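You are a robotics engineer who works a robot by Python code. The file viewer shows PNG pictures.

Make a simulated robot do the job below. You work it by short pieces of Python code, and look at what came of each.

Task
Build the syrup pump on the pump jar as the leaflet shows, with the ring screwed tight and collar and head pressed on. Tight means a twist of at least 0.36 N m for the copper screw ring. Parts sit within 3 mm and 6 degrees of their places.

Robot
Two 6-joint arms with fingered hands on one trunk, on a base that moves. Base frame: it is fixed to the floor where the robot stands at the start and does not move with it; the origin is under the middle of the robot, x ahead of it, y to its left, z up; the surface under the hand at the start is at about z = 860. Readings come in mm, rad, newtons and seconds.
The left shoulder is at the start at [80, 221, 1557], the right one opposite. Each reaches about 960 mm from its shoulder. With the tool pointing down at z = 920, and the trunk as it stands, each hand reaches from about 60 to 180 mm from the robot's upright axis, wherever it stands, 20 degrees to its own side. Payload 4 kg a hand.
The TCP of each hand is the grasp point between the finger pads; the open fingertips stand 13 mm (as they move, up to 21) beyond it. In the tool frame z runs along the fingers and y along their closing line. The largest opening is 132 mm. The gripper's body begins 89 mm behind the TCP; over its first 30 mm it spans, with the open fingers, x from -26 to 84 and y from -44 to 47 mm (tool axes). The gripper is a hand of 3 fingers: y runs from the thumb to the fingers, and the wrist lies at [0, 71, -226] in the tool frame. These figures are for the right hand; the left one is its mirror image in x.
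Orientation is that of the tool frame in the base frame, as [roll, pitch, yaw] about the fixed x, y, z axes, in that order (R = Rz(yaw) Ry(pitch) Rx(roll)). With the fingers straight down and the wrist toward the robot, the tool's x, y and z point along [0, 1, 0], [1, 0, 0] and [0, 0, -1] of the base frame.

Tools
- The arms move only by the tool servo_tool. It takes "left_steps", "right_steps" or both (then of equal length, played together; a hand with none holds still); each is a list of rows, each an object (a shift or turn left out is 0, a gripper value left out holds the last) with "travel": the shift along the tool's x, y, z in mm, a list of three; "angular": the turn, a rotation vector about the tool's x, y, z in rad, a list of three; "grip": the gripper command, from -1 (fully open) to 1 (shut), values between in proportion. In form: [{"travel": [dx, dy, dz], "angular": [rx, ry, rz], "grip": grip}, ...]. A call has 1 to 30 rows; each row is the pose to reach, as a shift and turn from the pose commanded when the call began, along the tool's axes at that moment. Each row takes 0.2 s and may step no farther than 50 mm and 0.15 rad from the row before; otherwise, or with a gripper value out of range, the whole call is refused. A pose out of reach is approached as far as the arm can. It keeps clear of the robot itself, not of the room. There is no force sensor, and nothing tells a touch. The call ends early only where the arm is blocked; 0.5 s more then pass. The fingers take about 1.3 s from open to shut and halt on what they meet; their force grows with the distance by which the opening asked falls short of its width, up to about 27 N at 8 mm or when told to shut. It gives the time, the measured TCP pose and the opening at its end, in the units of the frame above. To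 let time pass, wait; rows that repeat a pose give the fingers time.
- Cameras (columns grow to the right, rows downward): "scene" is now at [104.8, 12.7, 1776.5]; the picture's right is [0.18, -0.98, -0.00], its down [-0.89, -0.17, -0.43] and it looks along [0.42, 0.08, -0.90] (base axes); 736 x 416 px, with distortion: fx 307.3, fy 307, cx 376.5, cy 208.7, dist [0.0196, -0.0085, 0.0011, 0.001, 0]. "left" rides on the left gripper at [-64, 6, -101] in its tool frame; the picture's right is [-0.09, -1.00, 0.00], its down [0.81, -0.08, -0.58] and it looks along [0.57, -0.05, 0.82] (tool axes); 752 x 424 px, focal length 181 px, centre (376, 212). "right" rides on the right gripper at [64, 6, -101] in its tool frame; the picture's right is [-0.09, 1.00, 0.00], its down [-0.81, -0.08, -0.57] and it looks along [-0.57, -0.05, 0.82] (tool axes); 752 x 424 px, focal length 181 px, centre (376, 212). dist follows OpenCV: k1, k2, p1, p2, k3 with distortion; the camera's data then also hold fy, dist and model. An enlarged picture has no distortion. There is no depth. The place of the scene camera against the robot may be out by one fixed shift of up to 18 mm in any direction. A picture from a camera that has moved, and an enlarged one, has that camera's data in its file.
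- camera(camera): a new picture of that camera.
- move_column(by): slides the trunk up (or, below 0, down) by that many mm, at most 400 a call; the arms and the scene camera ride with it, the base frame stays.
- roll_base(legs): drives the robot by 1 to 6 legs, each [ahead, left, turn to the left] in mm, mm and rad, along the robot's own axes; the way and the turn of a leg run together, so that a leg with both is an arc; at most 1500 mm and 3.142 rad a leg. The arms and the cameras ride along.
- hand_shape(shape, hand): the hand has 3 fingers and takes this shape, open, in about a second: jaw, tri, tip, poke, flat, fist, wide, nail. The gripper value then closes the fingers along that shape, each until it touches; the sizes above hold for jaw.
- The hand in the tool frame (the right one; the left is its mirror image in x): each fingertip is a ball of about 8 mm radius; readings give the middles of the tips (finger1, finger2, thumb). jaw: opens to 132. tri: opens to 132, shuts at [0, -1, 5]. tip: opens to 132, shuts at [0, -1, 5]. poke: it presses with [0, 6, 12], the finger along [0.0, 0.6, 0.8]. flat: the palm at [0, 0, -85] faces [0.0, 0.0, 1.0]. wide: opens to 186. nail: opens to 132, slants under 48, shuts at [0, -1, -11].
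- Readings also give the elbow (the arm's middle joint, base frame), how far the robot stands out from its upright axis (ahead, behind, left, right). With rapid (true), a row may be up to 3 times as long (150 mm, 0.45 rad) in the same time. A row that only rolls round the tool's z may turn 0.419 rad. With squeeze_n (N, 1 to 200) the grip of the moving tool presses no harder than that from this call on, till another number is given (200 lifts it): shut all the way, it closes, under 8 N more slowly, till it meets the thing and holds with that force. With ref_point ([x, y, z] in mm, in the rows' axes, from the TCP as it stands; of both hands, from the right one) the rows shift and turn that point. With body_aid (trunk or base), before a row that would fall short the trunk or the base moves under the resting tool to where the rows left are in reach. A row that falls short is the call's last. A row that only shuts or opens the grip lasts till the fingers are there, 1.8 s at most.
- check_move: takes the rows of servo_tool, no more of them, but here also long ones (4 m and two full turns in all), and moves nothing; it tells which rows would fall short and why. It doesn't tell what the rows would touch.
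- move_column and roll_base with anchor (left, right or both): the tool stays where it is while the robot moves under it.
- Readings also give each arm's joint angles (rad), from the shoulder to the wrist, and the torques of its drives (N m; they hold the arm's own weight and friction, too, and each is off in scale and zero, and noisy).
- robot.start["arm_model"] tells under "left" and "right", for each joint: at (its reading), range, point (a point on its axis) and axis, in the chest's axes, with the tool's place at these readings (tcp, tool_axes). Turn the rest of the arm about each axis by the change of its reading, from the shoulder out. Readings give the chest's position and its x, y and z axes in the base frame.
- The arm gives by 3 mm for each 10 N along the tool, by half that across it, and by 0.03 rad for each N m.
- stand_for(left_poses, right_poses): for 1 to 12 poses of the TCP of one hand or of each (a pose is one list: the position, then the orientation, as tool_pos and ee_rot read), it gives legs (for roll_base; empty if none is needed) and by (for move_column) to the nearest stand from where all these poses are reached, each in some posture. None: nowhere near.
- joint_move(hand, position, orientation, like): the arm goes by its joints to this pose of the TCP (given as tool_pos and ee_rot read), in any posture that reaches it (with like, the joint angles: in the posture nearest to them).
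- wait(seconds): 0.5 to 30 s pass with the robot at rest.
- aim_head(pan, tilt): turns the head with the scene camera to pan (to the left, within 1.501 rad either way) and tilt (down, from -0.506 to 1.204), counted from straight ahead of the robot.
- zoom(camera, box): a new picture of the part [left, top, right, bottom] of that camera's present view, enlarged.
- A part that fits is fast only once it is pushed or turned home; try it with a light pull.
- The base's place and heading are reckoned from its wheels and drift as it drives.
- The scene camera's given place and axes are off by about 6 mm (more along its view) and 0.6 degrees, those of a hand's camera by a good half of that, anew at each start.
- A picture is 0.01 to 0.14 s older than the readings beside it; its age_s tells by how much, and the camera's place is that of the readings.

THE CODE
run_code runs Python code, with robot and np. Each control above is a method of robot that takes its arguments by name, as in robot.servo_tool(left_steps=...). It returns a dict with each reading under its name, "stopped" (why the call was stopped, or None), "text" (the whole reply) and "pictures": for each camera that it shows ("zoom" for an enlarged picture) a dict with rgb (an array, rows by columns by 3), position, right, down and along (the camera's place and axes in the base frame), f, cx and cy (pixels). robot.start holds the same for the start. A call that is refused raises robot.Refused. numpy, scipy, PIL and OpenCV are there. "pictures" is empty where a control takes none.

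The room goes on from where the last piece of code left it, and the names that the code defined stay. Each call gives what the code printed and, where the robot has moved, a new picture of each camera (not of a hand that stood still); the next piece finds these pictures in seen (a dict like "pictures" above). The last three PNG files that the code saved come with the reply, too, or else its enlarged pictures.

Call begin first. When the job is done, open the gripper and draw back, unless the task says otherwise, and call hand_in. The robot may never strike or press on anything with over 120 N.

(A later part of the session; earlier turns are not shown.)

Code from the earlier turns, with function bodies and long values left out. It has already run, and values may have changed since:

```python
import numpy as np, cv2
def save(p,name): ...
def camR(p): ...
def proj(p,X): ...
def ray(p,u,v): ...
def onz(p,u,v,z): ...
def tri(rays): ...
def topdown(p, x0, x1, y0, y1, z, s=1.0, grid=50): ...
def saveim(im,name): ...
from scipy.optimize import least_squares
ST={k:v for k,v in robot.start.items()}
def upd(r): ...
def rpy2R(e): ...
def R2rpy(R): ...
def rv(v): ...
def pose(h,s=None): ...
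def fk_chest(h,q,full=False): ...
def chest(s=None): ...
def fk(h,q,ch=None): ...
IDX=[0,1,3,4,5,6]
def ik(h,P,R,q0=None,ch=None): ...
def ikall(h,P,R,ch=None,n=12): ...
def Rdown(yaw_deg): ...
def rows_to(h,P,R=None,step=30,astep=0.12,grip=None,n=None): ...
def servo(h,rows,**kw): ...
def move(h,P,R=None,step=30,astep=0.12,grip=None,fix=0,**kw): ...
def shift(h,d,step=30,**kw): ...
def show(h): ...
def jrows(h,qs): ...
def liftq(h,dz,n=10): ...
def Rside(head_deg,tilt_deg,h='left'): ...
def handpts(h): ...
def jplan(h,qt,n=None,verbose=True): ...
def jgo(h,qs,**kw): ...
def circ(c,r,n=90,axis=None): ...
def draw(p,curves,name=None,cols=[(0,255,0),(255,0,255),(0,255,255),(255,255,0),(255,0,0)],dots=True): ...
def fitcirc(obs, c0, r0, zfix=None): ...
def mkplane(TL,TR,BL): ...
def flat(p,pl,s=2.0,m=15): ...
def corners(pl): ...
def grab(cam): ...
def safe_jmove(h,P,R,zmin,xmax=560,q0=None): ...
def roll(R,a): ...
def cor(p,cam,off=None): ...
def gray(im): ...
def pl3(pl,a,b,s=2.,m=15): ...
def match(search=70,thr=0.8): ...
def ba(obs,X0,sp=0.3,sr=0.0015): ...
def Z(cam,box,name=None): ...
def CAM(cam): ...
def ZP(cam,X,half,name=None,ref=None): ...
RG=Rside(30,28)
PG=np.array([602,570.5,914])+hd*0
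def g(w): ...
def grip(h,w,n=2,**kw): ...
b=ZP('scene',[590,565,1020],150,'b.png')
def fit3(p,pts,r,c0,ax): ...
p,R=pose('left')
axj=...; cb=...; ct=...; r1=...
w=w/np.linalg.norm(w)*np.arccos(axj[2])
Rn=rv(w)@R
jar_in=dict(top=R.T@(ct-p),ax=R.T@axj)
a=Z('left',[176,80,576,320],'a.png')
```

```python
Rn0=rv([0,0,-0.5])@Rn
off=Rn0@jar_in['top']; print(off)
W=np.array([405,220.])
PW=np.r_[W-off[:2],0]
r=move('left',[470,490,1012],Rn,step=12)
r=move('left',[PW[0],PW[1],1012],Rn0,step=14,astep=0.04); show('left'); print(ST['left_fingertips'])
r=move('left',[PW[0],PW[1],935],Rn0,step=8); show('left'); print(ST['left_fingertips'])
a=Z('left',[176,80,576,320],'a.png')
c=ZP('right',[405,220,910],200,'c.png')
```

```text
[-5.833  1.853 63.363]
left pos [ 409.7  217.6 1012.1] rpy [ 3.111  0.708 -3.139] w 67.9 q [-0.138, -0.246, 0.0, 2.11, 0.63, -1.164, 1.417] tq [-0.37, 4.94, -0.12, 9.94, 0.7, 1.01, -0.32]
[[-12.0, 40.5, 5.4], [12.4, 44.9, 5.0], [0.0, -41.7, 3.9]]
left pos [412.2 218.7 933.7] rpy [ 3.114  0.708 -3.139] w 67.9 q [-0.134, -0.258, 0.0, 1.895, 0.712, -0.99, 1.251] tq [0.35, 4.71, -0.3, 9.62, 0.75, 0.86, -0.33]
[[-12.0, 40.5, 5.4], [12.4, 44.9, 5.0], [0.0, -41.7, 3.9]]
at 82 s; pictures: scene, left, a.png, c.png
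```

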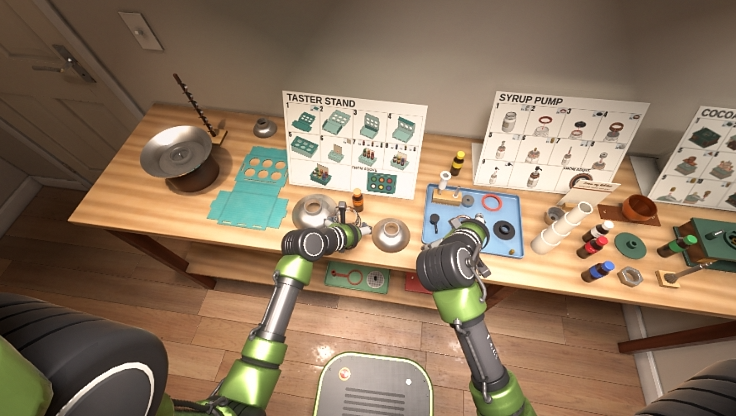

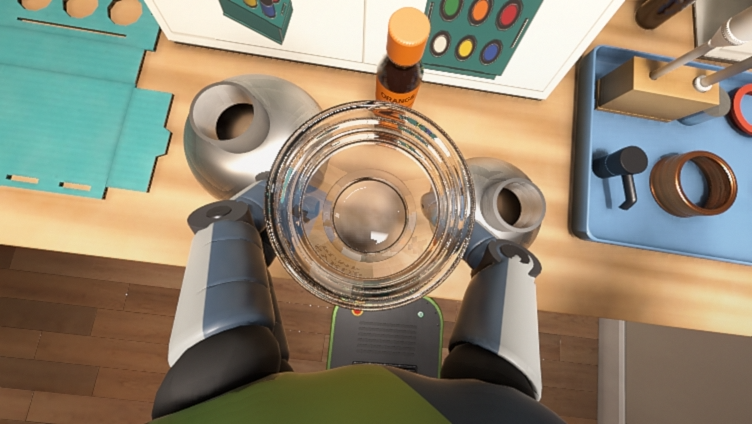

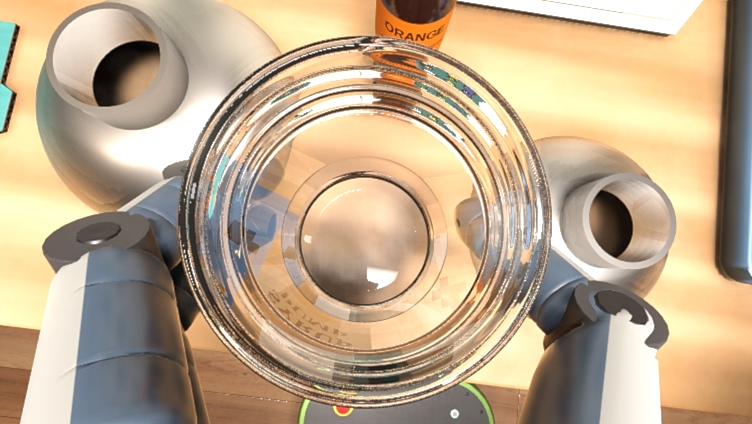

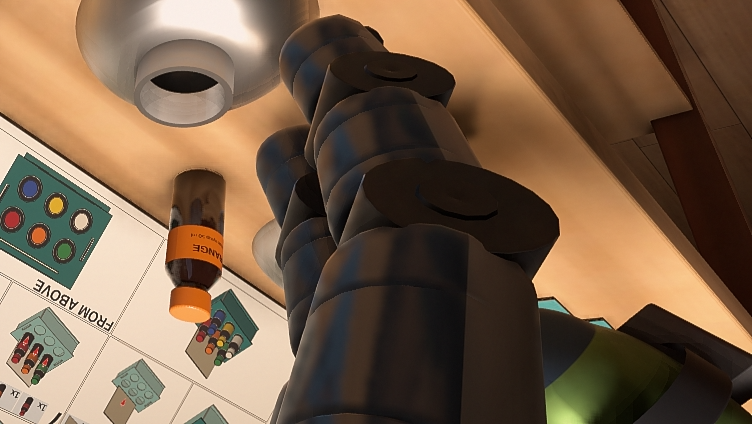

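```python
p,R=pose('left'); axj=R@jar_in['ax']
for it in range(3):
    ct,r1=fit3(a,[(178,221),(552,221),(366,35),(366,408)],31.5,p+axj*65,axj)
    o,d=ray(a,365,239); ts=np.linspace(100,250,1501); Xs=o+np.outer(ts,d); cb=Xs[np.argmin(np.abs(np.linalg.norm(Xs-ct,axis=1)-118))]
    axj=(ct-cb)/np.linalg.norm(ct-cb)
print(R.T@(ct-p),axj,ct)
w=np.cross(axj,[0,0,1.]); Rn1=rv(w)@R
r=move('left',[p[0],p[1],923],Rn1,step=3); show('left')
for i in range(3):
    r=shift('left',[0,0,-1.5],step=1.5); show('left')
a=Z('left',[176,80,576,320],'a.png')
```

```text
[-33.051   2.637 -53.576] [-0.036 -0.003  0.999] [402.429 219.833 995.933]
left pos [412.1 217.7 923.3] rpy [ 3.122  0.672 -3.132] w 67.9 q [-0.127, -0.241, 0.0, 1.862, 0.719, -1.007, 1.262] tq [-0.04, 5.15, -0.28, 9.51, 0.74, 0.9, -0.33]
left pos [412.6 218.2 922.9] rpy [ 3.125  0.676 -3.131] w 67.9 q [-0.127, -0.239, 0.0, 1.857, 0.721, -1.004, 1.257] tq [-0.53, 3.95, -0.2, 10.14, 0.66, 0.98, -0.26]
left pos [413.1 219.4 922.2] rpy [ 3.125  0.676 -3.131] w 67.9 q [-0.129, -0.239, 0.0, 1.854, 0.723, -1.0, 1.255] tq [0.02, 5.28, -0.13, 9.67, 0.75, 1.0, -0.31]
left pos [411.3 218.4 920.5] rpy [ 3.125  0.676 -3.131] w 67.9 q [-0.129, -0.241, 0.0, 1.85, 0.724, -0.997, 1.251] tq [-0.54, 4.23, -0.15, 9.92, 0.74, 0.99, -0.35]
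at 85 s; pictures: scene, left, a.png
```

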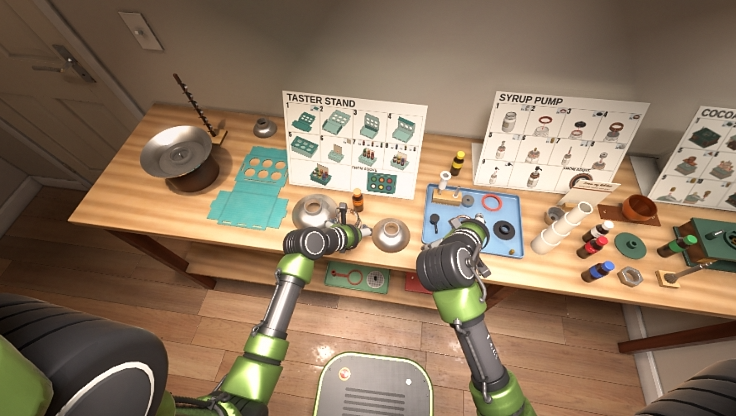

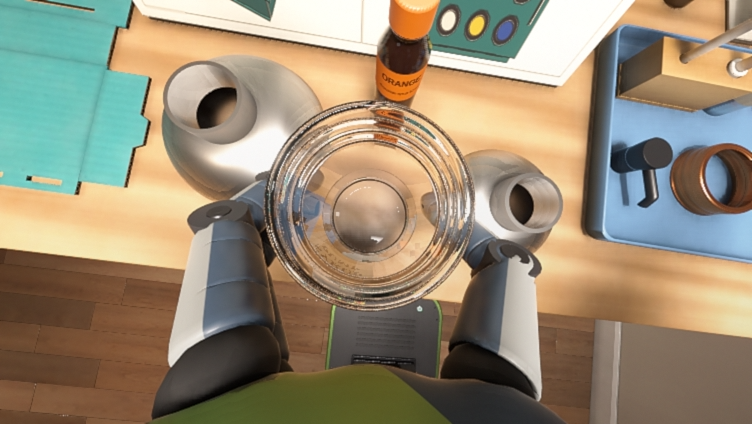

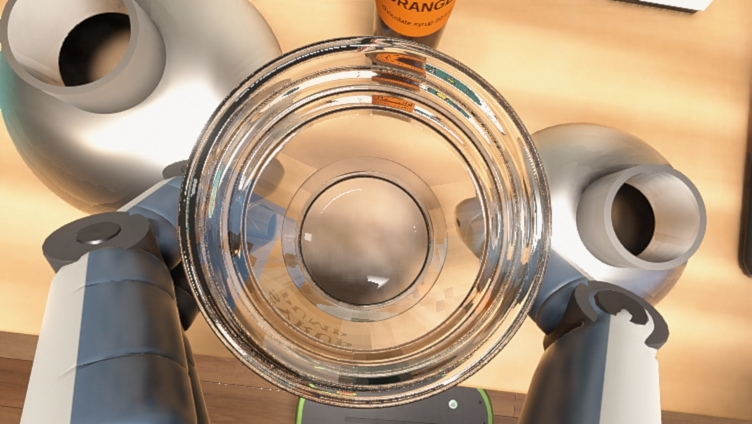

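```python
def tq(h,n=4):
    T=[]
    for i in range(n):
        upd(robot.wait(seconds=0.5)); T.append(ST[h+'_joint torques'])
    return np.mean(T,0)
def force(h,t,t0):
    # external force on the TCP (N) that explains the change of torques
    p,R,pts,axs=fk(h,ST[h+'_joint angles']); Jv=np.array([np.cross(axs[i],p-pts[i])/1000 for i in IDX])
    w=np.array([1/.3,1/.4,1/.25,1/.06,1/.06,1/.04])
    return -np.linalg.lstsq(Jv*w[:,None],(np.array(t)-t0)[IDX]*w,rcond=None)[0]
t0=tq('left')
for i in range(4):
    r=shift('left',[0,0,-1.2],step=1.5); t=tq('left',3); F=force('left',t,t0); print(ST['left_tool_pos'],t,F)
    if F[2]>2.5: break
a=Z('left',[176,80,576,320],'a.png')
```

```text
[412.7, 219.9, 918.4] [-0.127  4.603 -0.21   9.88   0.68   0.907 -0.287] [-0.082  0.112  0.14 ]
[412.3, 220.2, 917.1] [-0.063  4.73  -0.333  9.8    0.677  0.923 -0.303] [-0.474  0.214  0.451]
[411.7, 218.7, 917.9] [-0.133  4.493 -0.193  9.86   0.68   0.917 -0.283] [-0.1    0.102  0.18 ]
[411.7, 218.7, 917.9] [-0.027  4.653 -0.143  9.983  0.673  0.91  -0.283] [ 0.182 -0.067 -0.196]
at 95 s; pictures: scene, left, a.png
```

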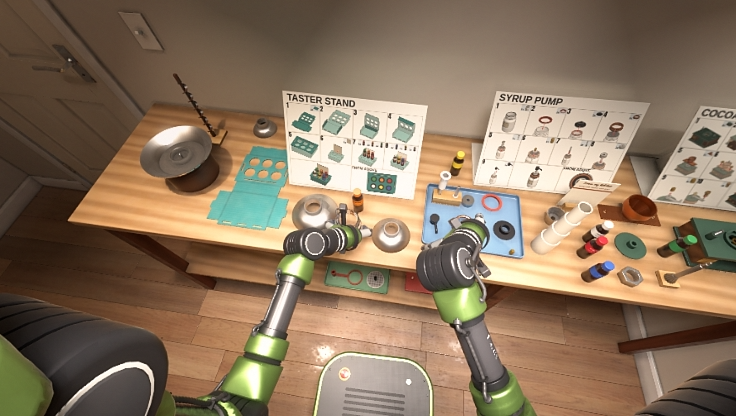

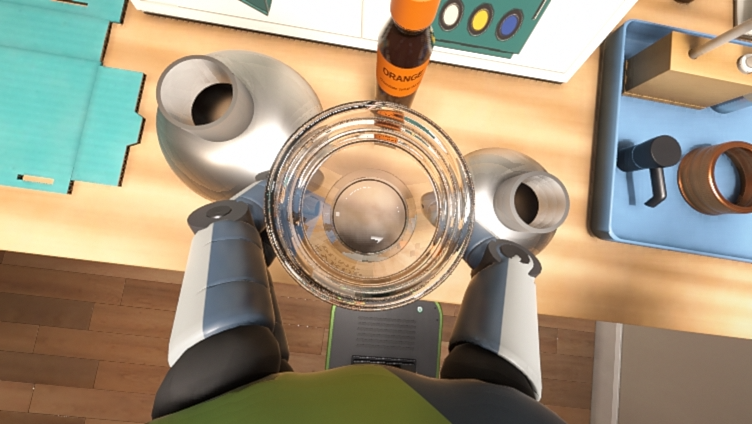

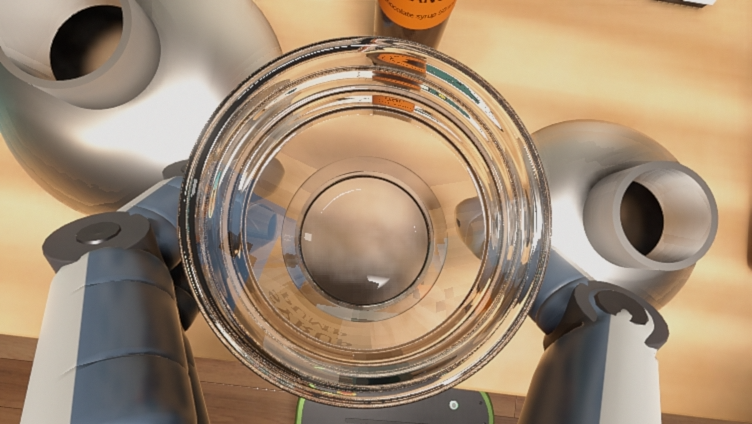

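```python
for i in range(6):
    r=shift('left',[0,0,-1.2],step=1.5); t=tq('left',2); F=force('left',t,t0); print(ST['left_tool_pos'],t,F)
    if F[2]>2.5: break
a=Z('left',[176,80,576,320],'a.png')
```

```text
[411.1, 219.9, 914.9] [ 0.565  1.945 -0.065  7.425  0.16   0.37   0.09 ] [ 1.174 -1.854  4.525]
at 96 s; pictures: scene, a.png
```

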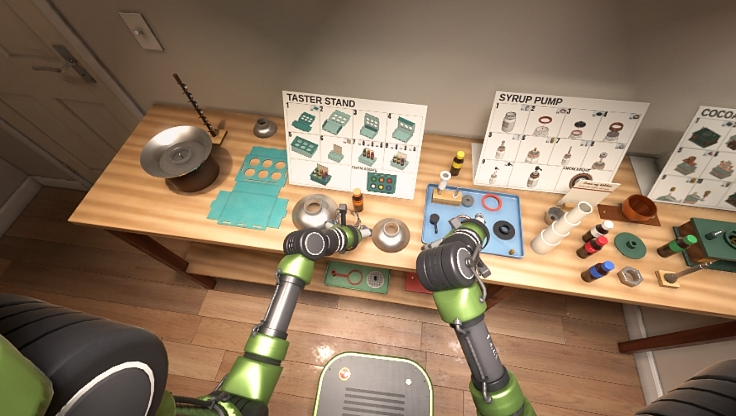

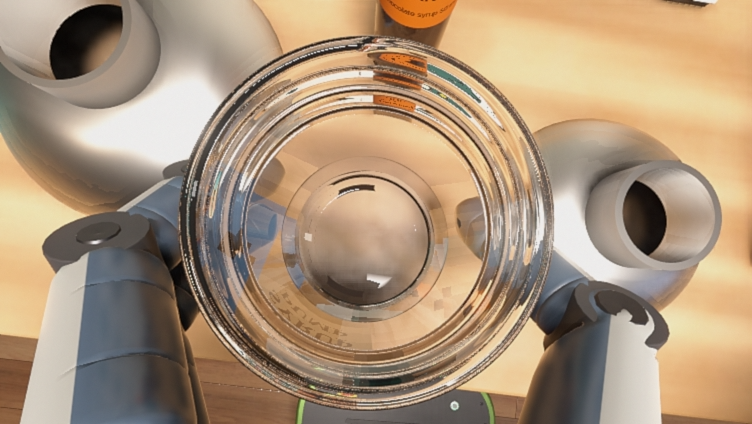

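```python
servo('left',[{'grip':g(w)} for w in (72,76,80,86,95,105,115,115)]); print(ST['left_gripper_width'])
p,R=pose('left')
r=move('left',p+np.array([-95,0,30]),R,step=10); show('left')
W=np.array([404,220.])
print(ik('left',np.array([300,220,930.]),Rside(0,10)),ik('left',np.array([404,220,915.]),Rside(0,4)),ik('left',np.array([404,220,915.]),Rside(-20,4)))
b=ZP('scene',[404,220,930],130)
cv=[circ([*W,981],31),circ([*W,867],37),circ([*W,942],37)]
draw(b,cv,'b.png');
```

```text
114.0
left pos [316.1 219.6 944.9] rpy [ 3.123  0.675 -3.132] w 114.0 q [-0.182, -0.499, 0.0, 2.103, 0.698, -0.958, 1.295] tq [0.2, -1.03, -0.21, 8.27, 0.59, 0.66, -0.19]
(array([-0.298, -0.599,  0.   ,  1.678,  2.24 , -0.525, -0.685]), np.float64(3.37739216769172e-05)) (array([-0.151, -0.316,  0.   ,  1.389,  2.173, -0.684, -0.713]), np.float64(3.224489757837564e-05)) (array([ 0.176, -0.221,  0.   ,  1.315,  1.684, -1.239, -0.44 ]), np.float64(0.00019199077184907257))
at 102 s; pictures: scene, left, b.png
```

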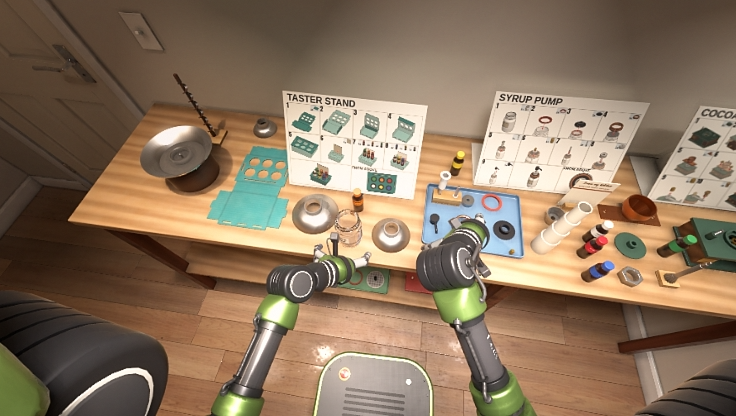

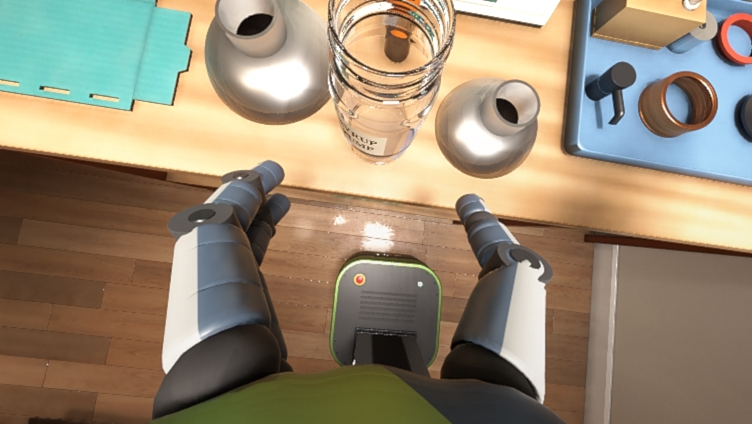

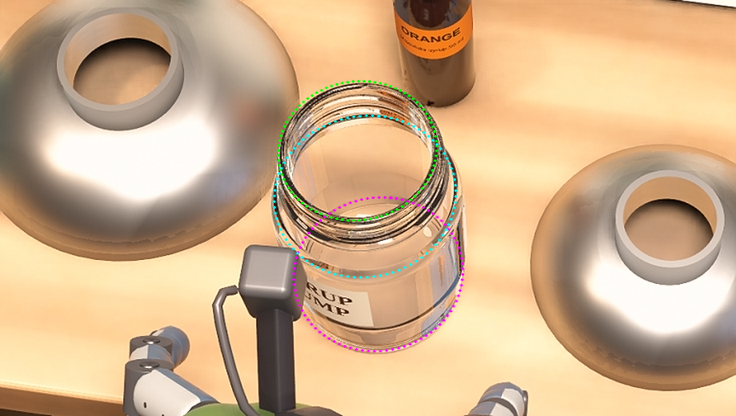

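```python
W=np.array([403,220.])
def lview(hd,dist,z,tilt=0):
    a=np.radians(hd); return np.r_[W-dist*np.array([np.cos(a),np.sin(a)]),z],Rside(hd,tilt)
P,R=lview(-25,120,955); print(P,ik('left',P,R))
ok=safe_jmove('left',P,R,880,380); show('left')
ok=safe_jmove('right',[450,-130,1000],Rdown(120),975,600); show('right')
```

```text
[294.243 270.714 955.   ] (array([ 0.66 , -0.409,  0.   ,  1.536,  1.472, -1.772, -0.453]), np.float64(2.9454313445132397e-06))
unsafe [294.243 270.714 955.   ] 855.0570007077811 360.0944883695127
left pos [316.1 219.6 944.9] rpy [ 3.123  0.675 -3.132] w 114.0 q [-0.182, -0.499, 0.0, 2.103, 0.698, -0.958, 1.295] tq [0.2, -1.03, -0.21, 8.27, 0.59, 0.66, -0.19]
right pos [ 453.5 -130.7  999.6] rpy [ 3.14  -0.005 -2.616] w 131.6 q [-0.119, 0.192, 0.0, 1.759, -0.634, -1.62, -2.122] tq [0.13, 12.12, 0.61, 5.87, -0.22, 0.01, 0.29]
at 104 s; pictures: scene, right
```

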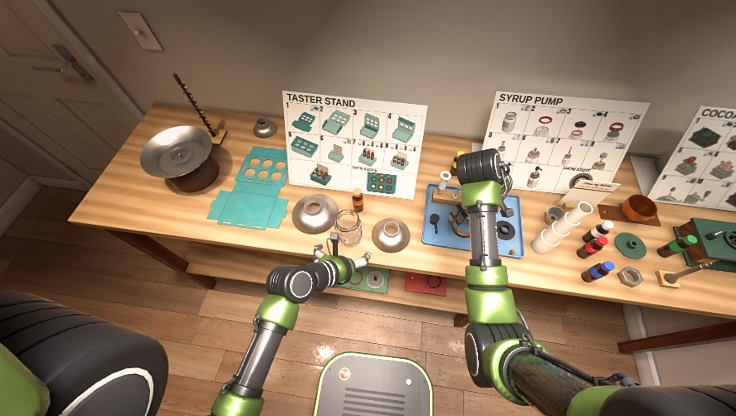

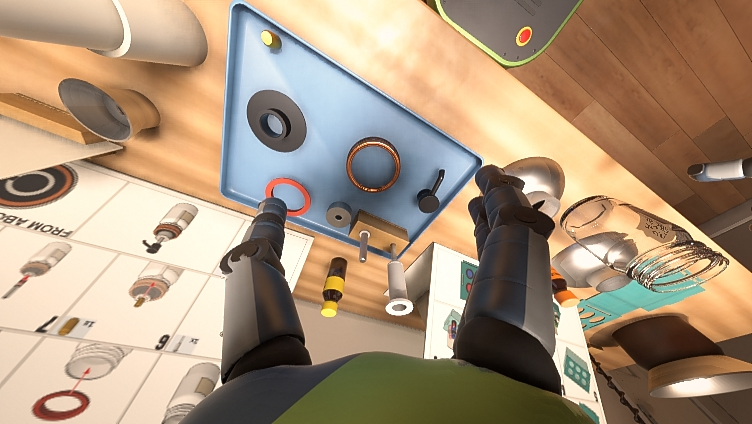

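```python
def cmove(h,P,R=None,step=25,astep=0.1,**kw):
    P=np.array(P,float); rows=rows_to(h,P,R,step,astep)
    c=robot.check_move(**{h+'_steps':rows_to(h,P,R,n=min(len(rows),30))})
    if 'short' in c['text']: print('NOT MOVED:',c['text']); return None
    return move(h,P,R,step,astep,**kw)
P,R=lview(-25,120,955)
cmove('left',P,R,step=15,astep=0.07); show('left')
ref=CAM('right')
pos={}
for k,uv,z in [('gasket',(288,197),868),('lid',(276,121),868),('ring',(373,165),875),('brass',(270,39),875),('collar',(339,214),875),('head',(428,202),880)]:
    pos[k]=onz(ref,*uv,z); print(k,pos[k])
V1={k:ZP('right',pos[k],75,None,ref) for k in pos}
save(V1['gasket'],'a.png'); save(V1['lid'],'b.png'); save(V1['ring'],'c.png')
```

```text
NOT MOVED: left hand would fall short: row 8, 9, 10, 11, 12, 13, 14, 15 (row 8: the arm would meet the robot's body; short by 6.0 mm and 0.087 rad; another posture of the arm reaches the last pose; with body_aid the robot looks for a place from which the rows are in reach)
left fingertips at the last pose, as now bent (base frame): [[327.0, 327.0, 966.0], [327.0, 327.0, 942.0], [270.0, 209.0, 954.0]]
left pos [316.5 219.6 944.6] rpy [ 3.123  0.675 -3.132] w 114.0 q [-0.182, -0.501, 0.0, 2.103, 0.698, -0.958, 1.295] tq [-0.32, -2.14, -0.3, 8.94, 0.51, 0.71, -0.13]
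gasket [ 570.675 -221.51   868.   ]
lid [ 472.439 -251.943  868.   ]
ring [ 470.11  -128.324  875.   ]
brass [ 401.762 -263.681  875.   ]
collar [ 562.662 -143.461  875.   ]
head [484.606 -35.063 880.   ]
at 104 s; pictures: scene, a.png, b.png, c.png
```

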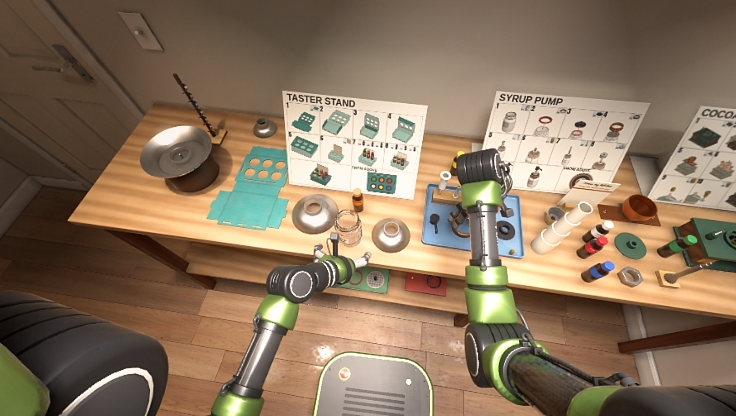

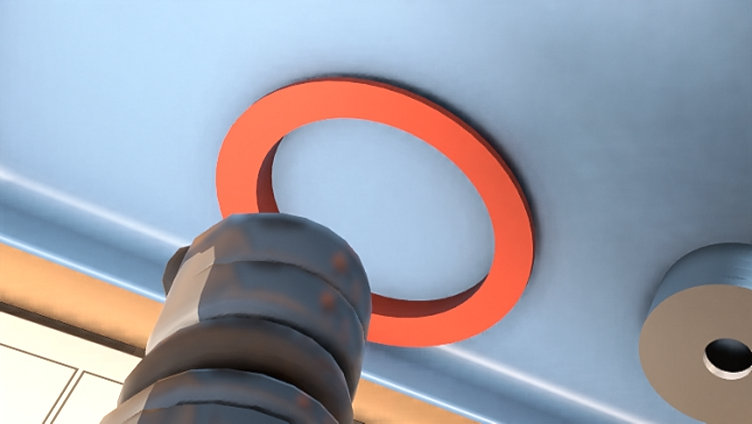

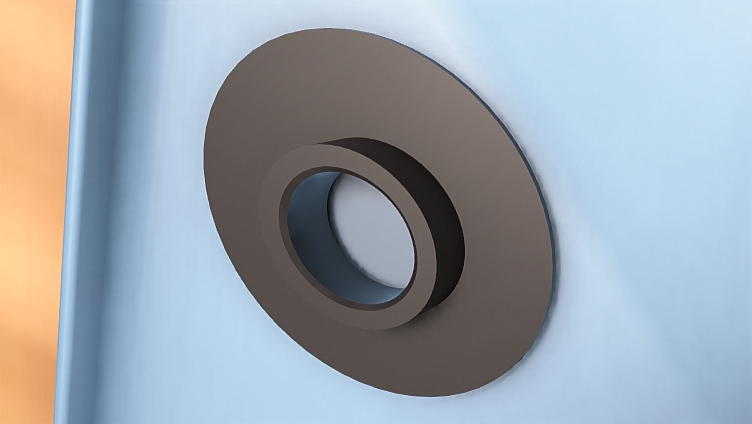

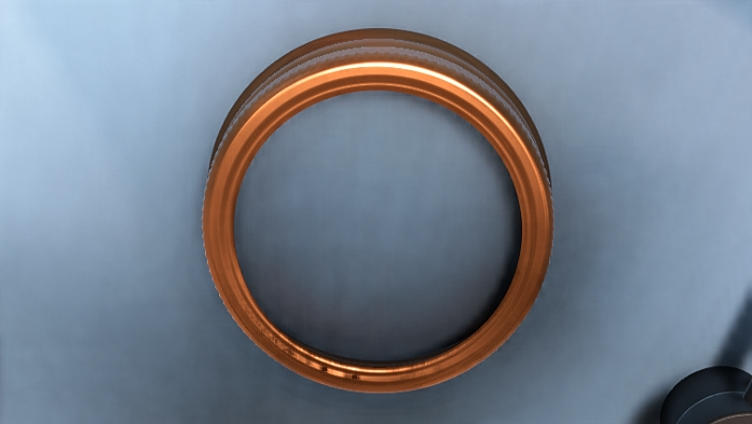

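```python
for hd,dist,z,tl in [(-10,120,955,0),(-5,110,955,0),(-25,100,955,0),(-40,120,955,0),(-50,120,975,10),(0,120,955,0),(10,120,955,0)]:
    P,R=lview(hd,dist,z,tl); c=robot.check_move(left_steps=rows_to('left',P,R,n=15)); q,e=ik('left',P,R)
    print(hd,dist,z,c['text'].split('\n')[0][:150],q,fk('left',q)[2][3])
cmove('right',[480,-200,985],Rdown(95)); show('right')
ref=CAM('right')
V2={k:ZP('right',pos[k],65,None,ref) for k in pos}
save(V2['gasket'],'a.png'); save(V2['collar'],'b.png'); save(V2['head'],'c.png')
```

```text
-10 120 955 left hand would fall short: row 14, 15 (row 14: the arm would meet the robot's body; short by 4.0 mm and 0.087 rad; no clear posture reaches the last  [ 0.296 -0.586  0.     1.622  1.783 -1.227 -0.571] [-188.388  269.446 1161.691]
-5 110 955 every row is in reach [-0.011 -0.595  0.     1.625  2.054 -0.911 -0.708] [-199.194  322.587 1163.354]
-25 100 955 left hand would fall short: row 8, 9, 10, 11, 12, 13, 14, 15 (row 8: the arm would meet the robot's body; short by 3.0 mm and 0.052 rad; another postu [ 0.569 -0.388  0.     1.522  1.514 -1.691 -0.439] [-110.048  263.259 1133.687]
-40 120 955 left hand would fall short: row 6, 7, 8, 9, 10, 11, 12, 13, 14, 15 (row 6: the arm would meet the robot's body; short by 6.0 mm and 0.087 rad; the las [ 0.712 -0.188  0.     1.37   1.348 -2.007 -0.445] [ -45.179  299.178 1119.804]
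-50 120 975 left hand would fall short: row 6, 7, 8, 9, 10, 11, 12, 13, 14, 15 (row 6: the arm would meet the robot's body; short by 9.0 mm and 0.105 rad; the las [ 0.691 -0.094  0.     1.471  1.248 -2.007 -0.237] [ -18.168  322.447 1118.394]
0 120 955 every row is in reach [-0.371 -0.621  0.     1.634  2.57  -0.637 -1.093] [-194.831  388.454 1167.959]
10 120 955 left hand would fall short: row 10, 11, 12, 13, 14, 15 (row 10: the arm can't take that pose from this posture; short by 3.0 mm and 0.07 rad; another  [-0.913 -0.552  0.     1.609  0.696  0.633  0.979] [-120.761  450.636 1155.912]
right pos [ 479.  -199.2  985.5] rpy [ 3.135  0.002 -3.058] w 131.6 q [0.019, 0.316, 0.0, 1.543, -0.696, -1.724, -1.831] tq [0.78, 12.9, 0.23, 6.18, -0.3, -0.24, 0.32]
at 106 s; pictures: scene, right, a.png, b.png, c.png
```

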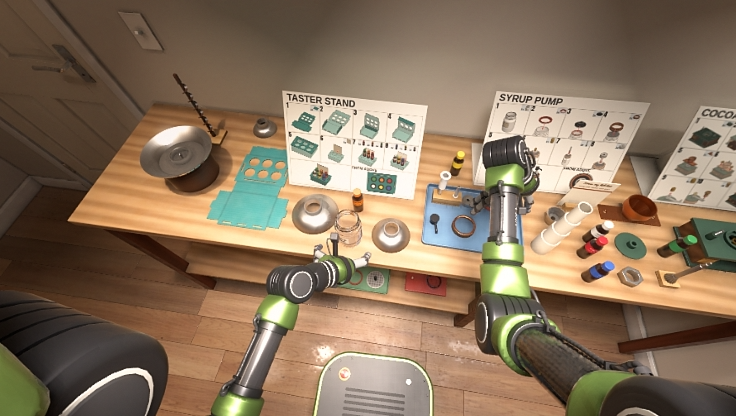

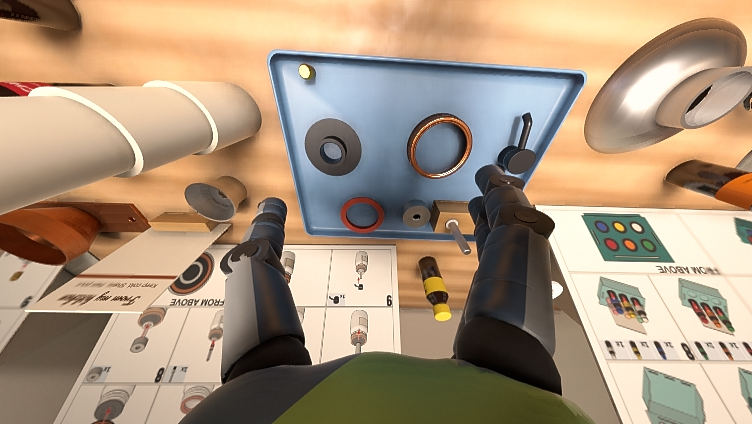

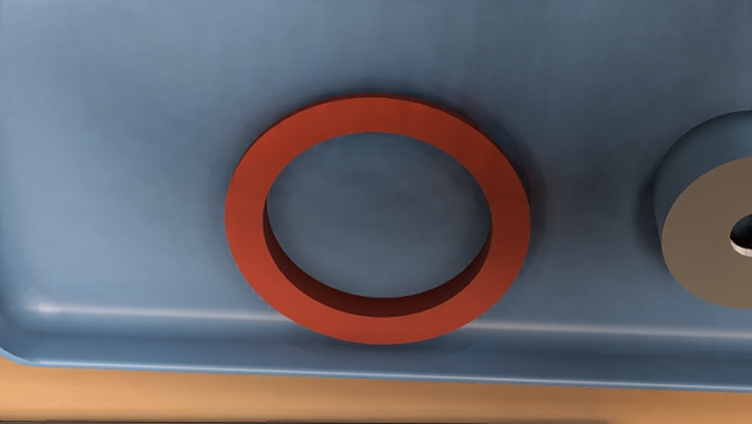

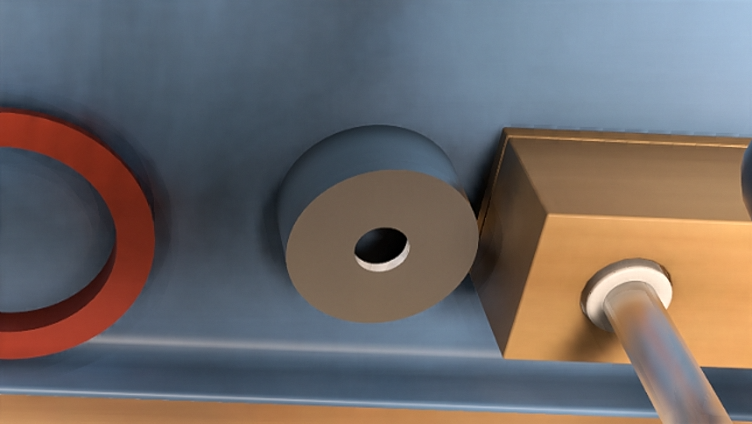

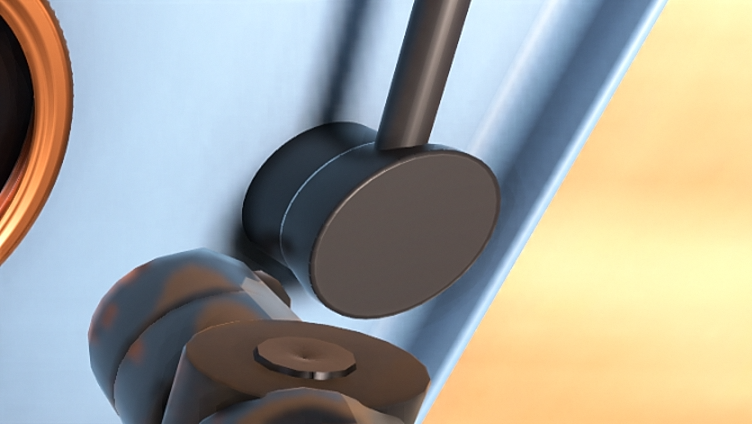

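```python
from scipy.ndimage import map_coordinates, gaussian_filter, gaussian_filter1d
def edges(p,c,r,win=8,n=120,arc=None,axis=None,thr=3):
    im=p.get('_f')
    if im is None: im=p['_f']=gaussian_filter(np.asarray(p['rgb'],float),(0.7,0.7,0))
    C=circ(c,r,n+1,axis)[:-1]; uv=proj(p,C); T=np.roll(uv,-1,0)-np.roll(uv,1,0); N=np.c_[T[:,1],-T[:,0]]; N/=np.linalg.norm(N,axis=1)[:,None]
    s=np.arange(-win,win+.01,.25); out=[]; H,W_=im.shape[:2]
    for i in range(n):
        if arc is not None and not any((i*360/n-a)%360<=(b-a)%360 for a,b in arc): continue
        q=uv[i]+s[:,None]*N[i]-.5
        if q.min()<1 or q[:,0].max()>W_-2 or q[:,1].max()>H-2: continue
        v=np.stack([map_coordinates(im[...,k],[q[:,1],q[:,0]],order=1) for k in range(3)],1)
        gm=np.linalg.norm(gaussian_filter1d(v,2,axis=0,order=1),axis=1)*4
        j=np.argmax(gm*np.exp(-.5*(s/win)**2))
        if gm[j]>thr and 2<j<len(s)-3: out.append(q[j]+.5)
    return out
def refine(ps,c,r,fix='',wins=(12,6,3),arcs=None,verbose=True,thr=3):
    x=np.r_[c,r].astype(float); free=[i for i,k in enumerate('xyzr') if k not in fix]
    for w in wins:
        E=[edges(p,x[:3],x[3],w,arc=None if arcs is None else arcs[i],thr=thr) for i,p in enumerate(ps)]
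        RY=[(np.array(p['position']),np.array([ray(p,*e)[1] for e in es])) for p,es in zip(ps,E) if len(es)]
        def f(y):
            xx=x.copy(); xx[free]=y
            return np.concatenate([np.linalg.norm((o+D*((xx[2]-o[2])/D[:,2:3]))[:,:2]-xx[:2],axis=1)-xx[3] for o,D in RY])
        s=least_squares(f,x[free],loss='cauchy',f_scale=0.15); x[free]=s.x
    if verbose: print('  c',x[:3].round(2),'r',x[3].round(2),'n',[len(e) for e in E],'med',np.median(np.abs(s.fun)).round(3))
    return x
G1,G2=V1['gasket'],V2['gasket']
x,res=fitcirc([(G1,[(216,180),(340,80),(533,250),(420,346),(470,132)]),(G2,[(225,217),(377,97),(530,220),(377,344)])],[570,-221,868],32); print(x,res)
go=refine([G1,G2],x[:3],x[3]); gi=refine([G1,G2],go[:3],24,wins=(8,4,2)); gb=refine([G1,G2],gi[:3]-[0,0,6],gi[3],fix='xyr',arcs=[[(290,30)],[(300,60)]])
draw(G2,[circ(go[:3],go[3]),circ(gi[:3],gi[3]),circ(gb[:3],gb[3])],'a.png')
L1,L2=V1['lid'],V2['lid']
lo=refine([L1,L2],[472,-252,865],32,wins=(25,12,6,3)); lb=refine([L1,L2],lo[:3]+[0,0,14],15,wins=(20,10,5,3))
draw(L2,[circ(lo[:3],lo[3]),circ(lb[:3],lb[3])],'b.png'); draw(L1,[circ(lo[:3],lo[3]),circ(lb[:3],lb[3])],'c.png');
```

```text
[ 577.537 -221.98   863.317   33.485] [-0.19  0.68 -0.12 -1.05  0.57 -0.31 -0.93  0.22  1.12]
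  c [ 576.91 -222.03  863.47] r 33.26 n [105, 87] med 0.074
  c [ 578.8  -221.79  863.13] r 25.3 n [60, 120] med 0.03
  c [ 578.8  -221.79  856.01] r 25.3 n [14, 41] med 0.004
  c [ 478.18 -252.8   859.98] r 35.12 n [113, 120] med 0.123
  c [ 477.68 -252.97  876.02] r 12.6 n [120, 117] med 0.124
at 106 s; pictures: a.png, b.png, c.png
```

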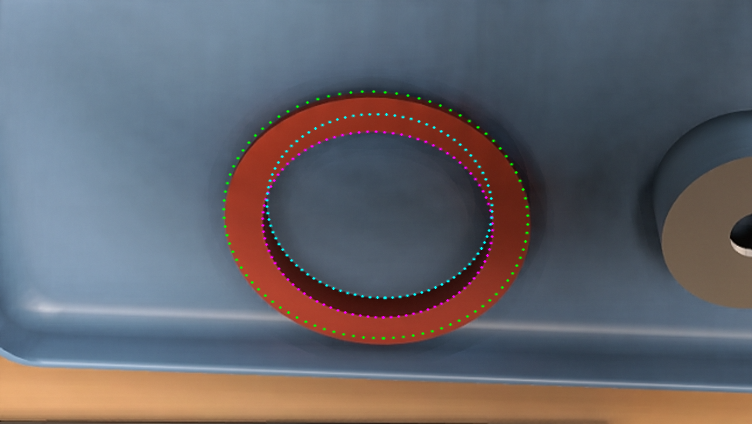

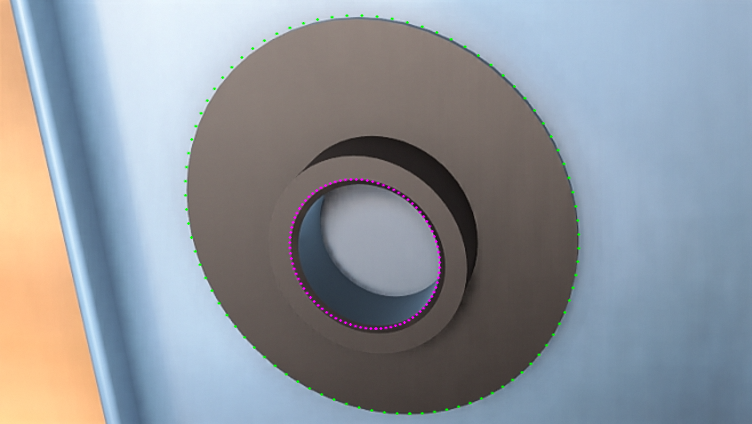

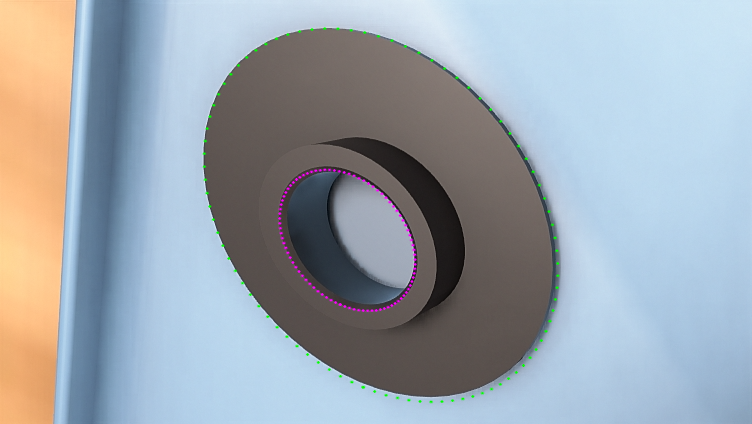

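```python
P,R=lview(-4,112,960); cmove('left',P,R,step=15,astep=0.07); show('left')
cmove('right',[430,-100,1050],Rdown(130))
cmove('right',[403,200,1060],Rdown(160)); show('right')
ref=CAM('scene'); V3={k:ZP('scene',pos[k],60,None,ref) for k in pos}
ref=CAM('left'); print({k:proj(ref,pos[k]) for k in pos})
V4=ZP('left',[520,-150,880],170,'a.png',ref)
save(V3['gasket'],'b.png')
```

```text
left pos [291.5 226.3 959.1] rpy [-2.23   1.567 -2.302] w 114.0 q [-0.073, -0.613, 0.0, 1.649, 2.115, -0.85, -0.74] tq [-0.36, -5.3, -0.24, 7.58, 0.64, -0.49, -0.23]
right pos [ 403.1  200.1 1058.9] rpy [ 3.14  -0.005 -1.922] w 131.6 q [-0.77, 0.38, 0.0, 1.67, -0.623, -1.681, -2.21] tq [0.92, 14.04, 0.34, 6.32, -0.15, -0.01, 0.26]
{'gasket': array([[544.877, 179.055]]), 'lid': array([[597.597, 201.104]]), 'ring': array([[547.22 , 195.899]]), 'brass': array([[650.328, 220.191]]), 'collar': array([[520.19 , 175.929]]), 'head': array([[499.71 , 187.494]])}
at 115 s; pictures: scene, right, left, a.png, b.png
```

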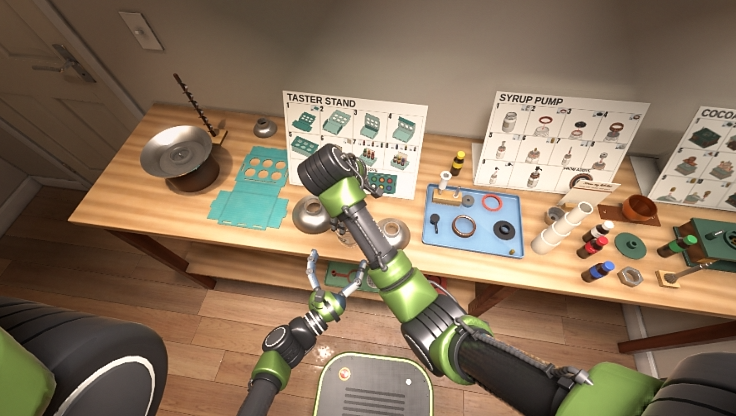

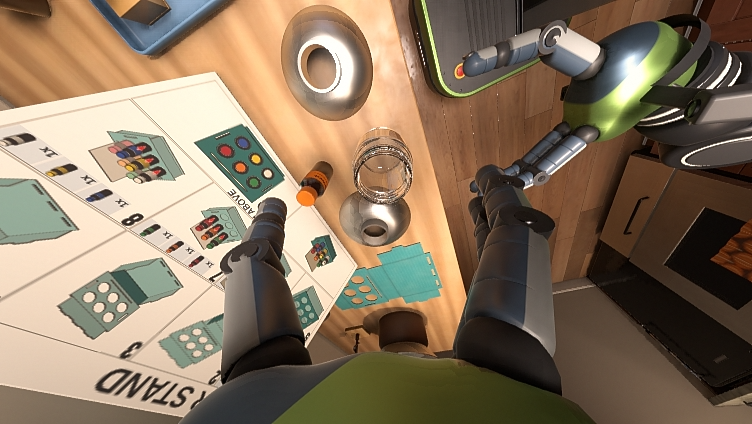

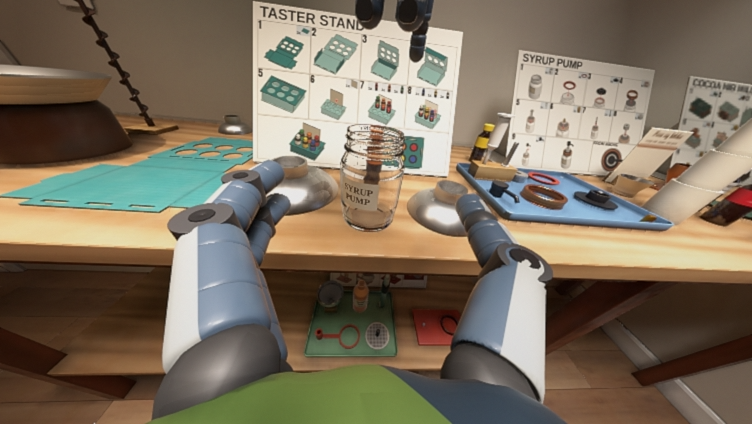

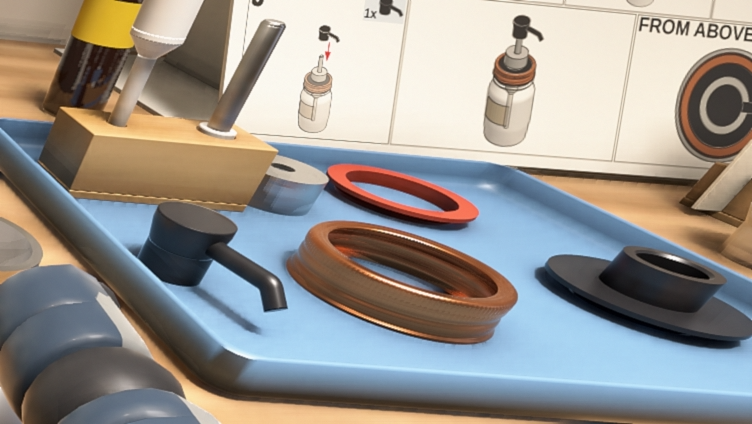

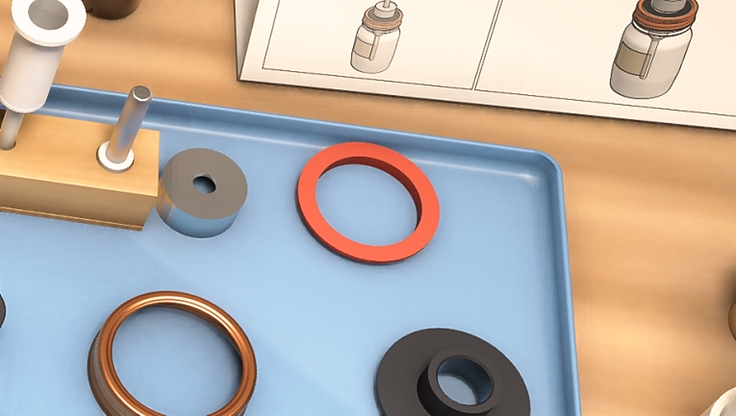

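```python
S=V3['gasket']
def ctr(p,c,r,**kw):  # ray to a circle's centre from one picture
    x=refine([p],c,r,fix='z',verbose=False,**kw); o=np.array(p['position']); d=x[:3]-o; return (o,d/np.linalg.norm(d)),x
def T3(lst):
    X,res=tri([ray(p,u,v) for p,u,v in lst]); print(X.round(1),res); return X
print('gasket top'); T3([(V4,403,192),(S,368,200),(G2,378,222)])
print('collar top'); T3([(V4,282,167),(S,204,184),(V2['collar'],382,249)])
print('plunger top'); T3([(V4,274,22),(S,140,93)])
print('lid boss top'); T3([(V4,673,264),(S,461,381),(L2,368,257),(L1,348,237)])
print('holder corner top front right'); T3([(V4,279,149),(S,158,196),(V2['collar'],548,214)])
print('holder corner bottom front right'); T3([(V4,243,211),(S,141,231),(V2['collar'],503,128)])
print('ring top'); T3([(V4,413,262),(V1['ring'],377,226)])
print('head top'); T3([(V4,197,217),(V2['head'],405,235)])
x=refine([G2,S],[573,-221,869],24.5,wins=(14,8,4,2)); x=refine([G2,S],x[:3],32,wins=(6,4,2))
Vj=ZP('left',[403,220,950],120,'b.png'); Vr=ZP('right',[403,220,975],70,'c.png')
save(V3['brass'],'a.png')
```

```text
gasket top
[ 573.5 -221.   868.9] [0.15, 0.79, 0.73]
collar top
[ 568.8 -142.   879.3] [0.55, 0.62, 0.28]
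plunger top
[568.8 -96.8 946. ] [0.15, 0.15]
lid boss top
[ 475.2 -249.5  883.7] [1.19, 1.06, 1.05, 1.44]
holder corner top front right
[ 549.8 -116.3  894.8] [0.78, 0.59, 0.22]
holder corner bottom front right
[ 550.  -116.3  863. ] [0.49, 0.47, 0.14]
ring top
[ 472.5 -126.8  879. ] [1.41, 1.41]
head top
[486.1 -34.3 887.7] [0.19, 0.19]
  c [ 574.46 -221.19  868.95] r 24.63 n [120, 120] med 0.1
  c [ 574.32 -221.13  869.13] r 32.68 n [120, 120] med 0.118
at 115 s; pictures: b.png, c.png, a.png
```

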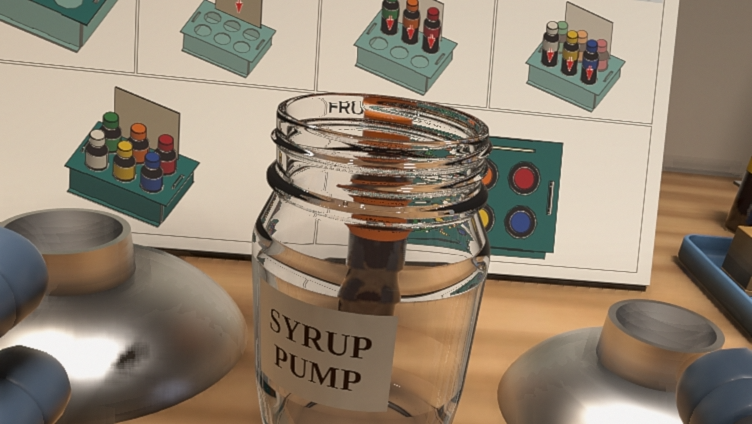

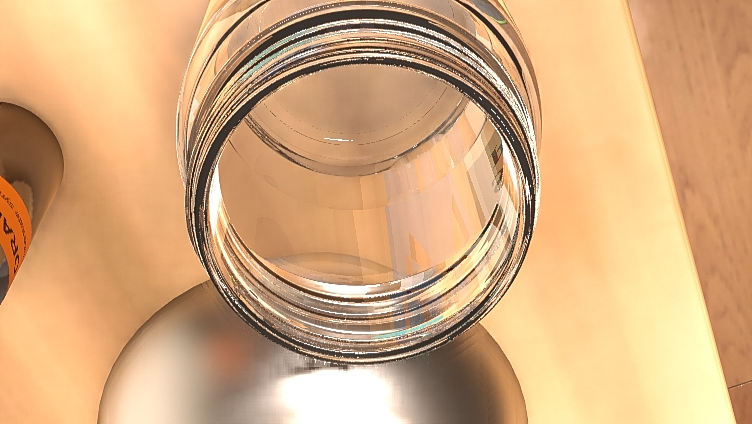

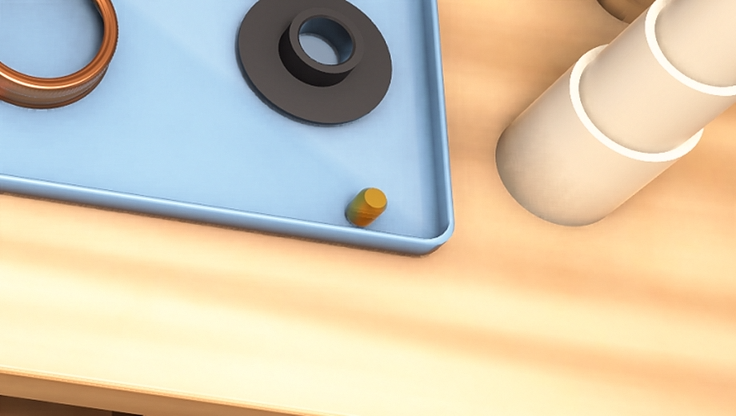

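```python
x,res=fitcirc([(Vj,[(278,112),(488,130),(383,93),(383,150),(330,140),(440,101)]),(Vr,[(194,222),(534,222),(365,364),(365,52),(245,320),(488,318)])],[403,220,980],31); print(x,res)
JT=x[:3].copy()
draw(Vj,[circ(JT,x[3]),circ(JT,28)],'b.png'); draw(Vr,[circ(JT,x[3]),circ(JT,28)],'c.png')
t=ZP('scene',[500,-150,865],200); saveim(topdown(t,370,650,-390,20,870,2.5),'a.png')
r=upd(robot.hand_shape(shape='tri',hand='right')); print(ST['right_fingertips'],ST['right_gripper_width'])
grip('right',72); 
```

```text
[404.14  219.25  978.349  33.274] [-1.09 -3.16  2.88  5.34  3.79  4.08 -0.98 -3.01 -1.81 -2.88 -1.35 -1.79]
[[12.2, 74.1, 4.9], [-11.3, 73.9, 5.1], [-0.3, -75.1, 4.3]] 131.6
right width 71.5 tips [[11.6, 43.1, 6.3], [-12.8, 43.2, 6.2], [-0.6, -44.6, 3.3]]
at 118 s; pictures: scene, right, b.png, c.png, a.png
```

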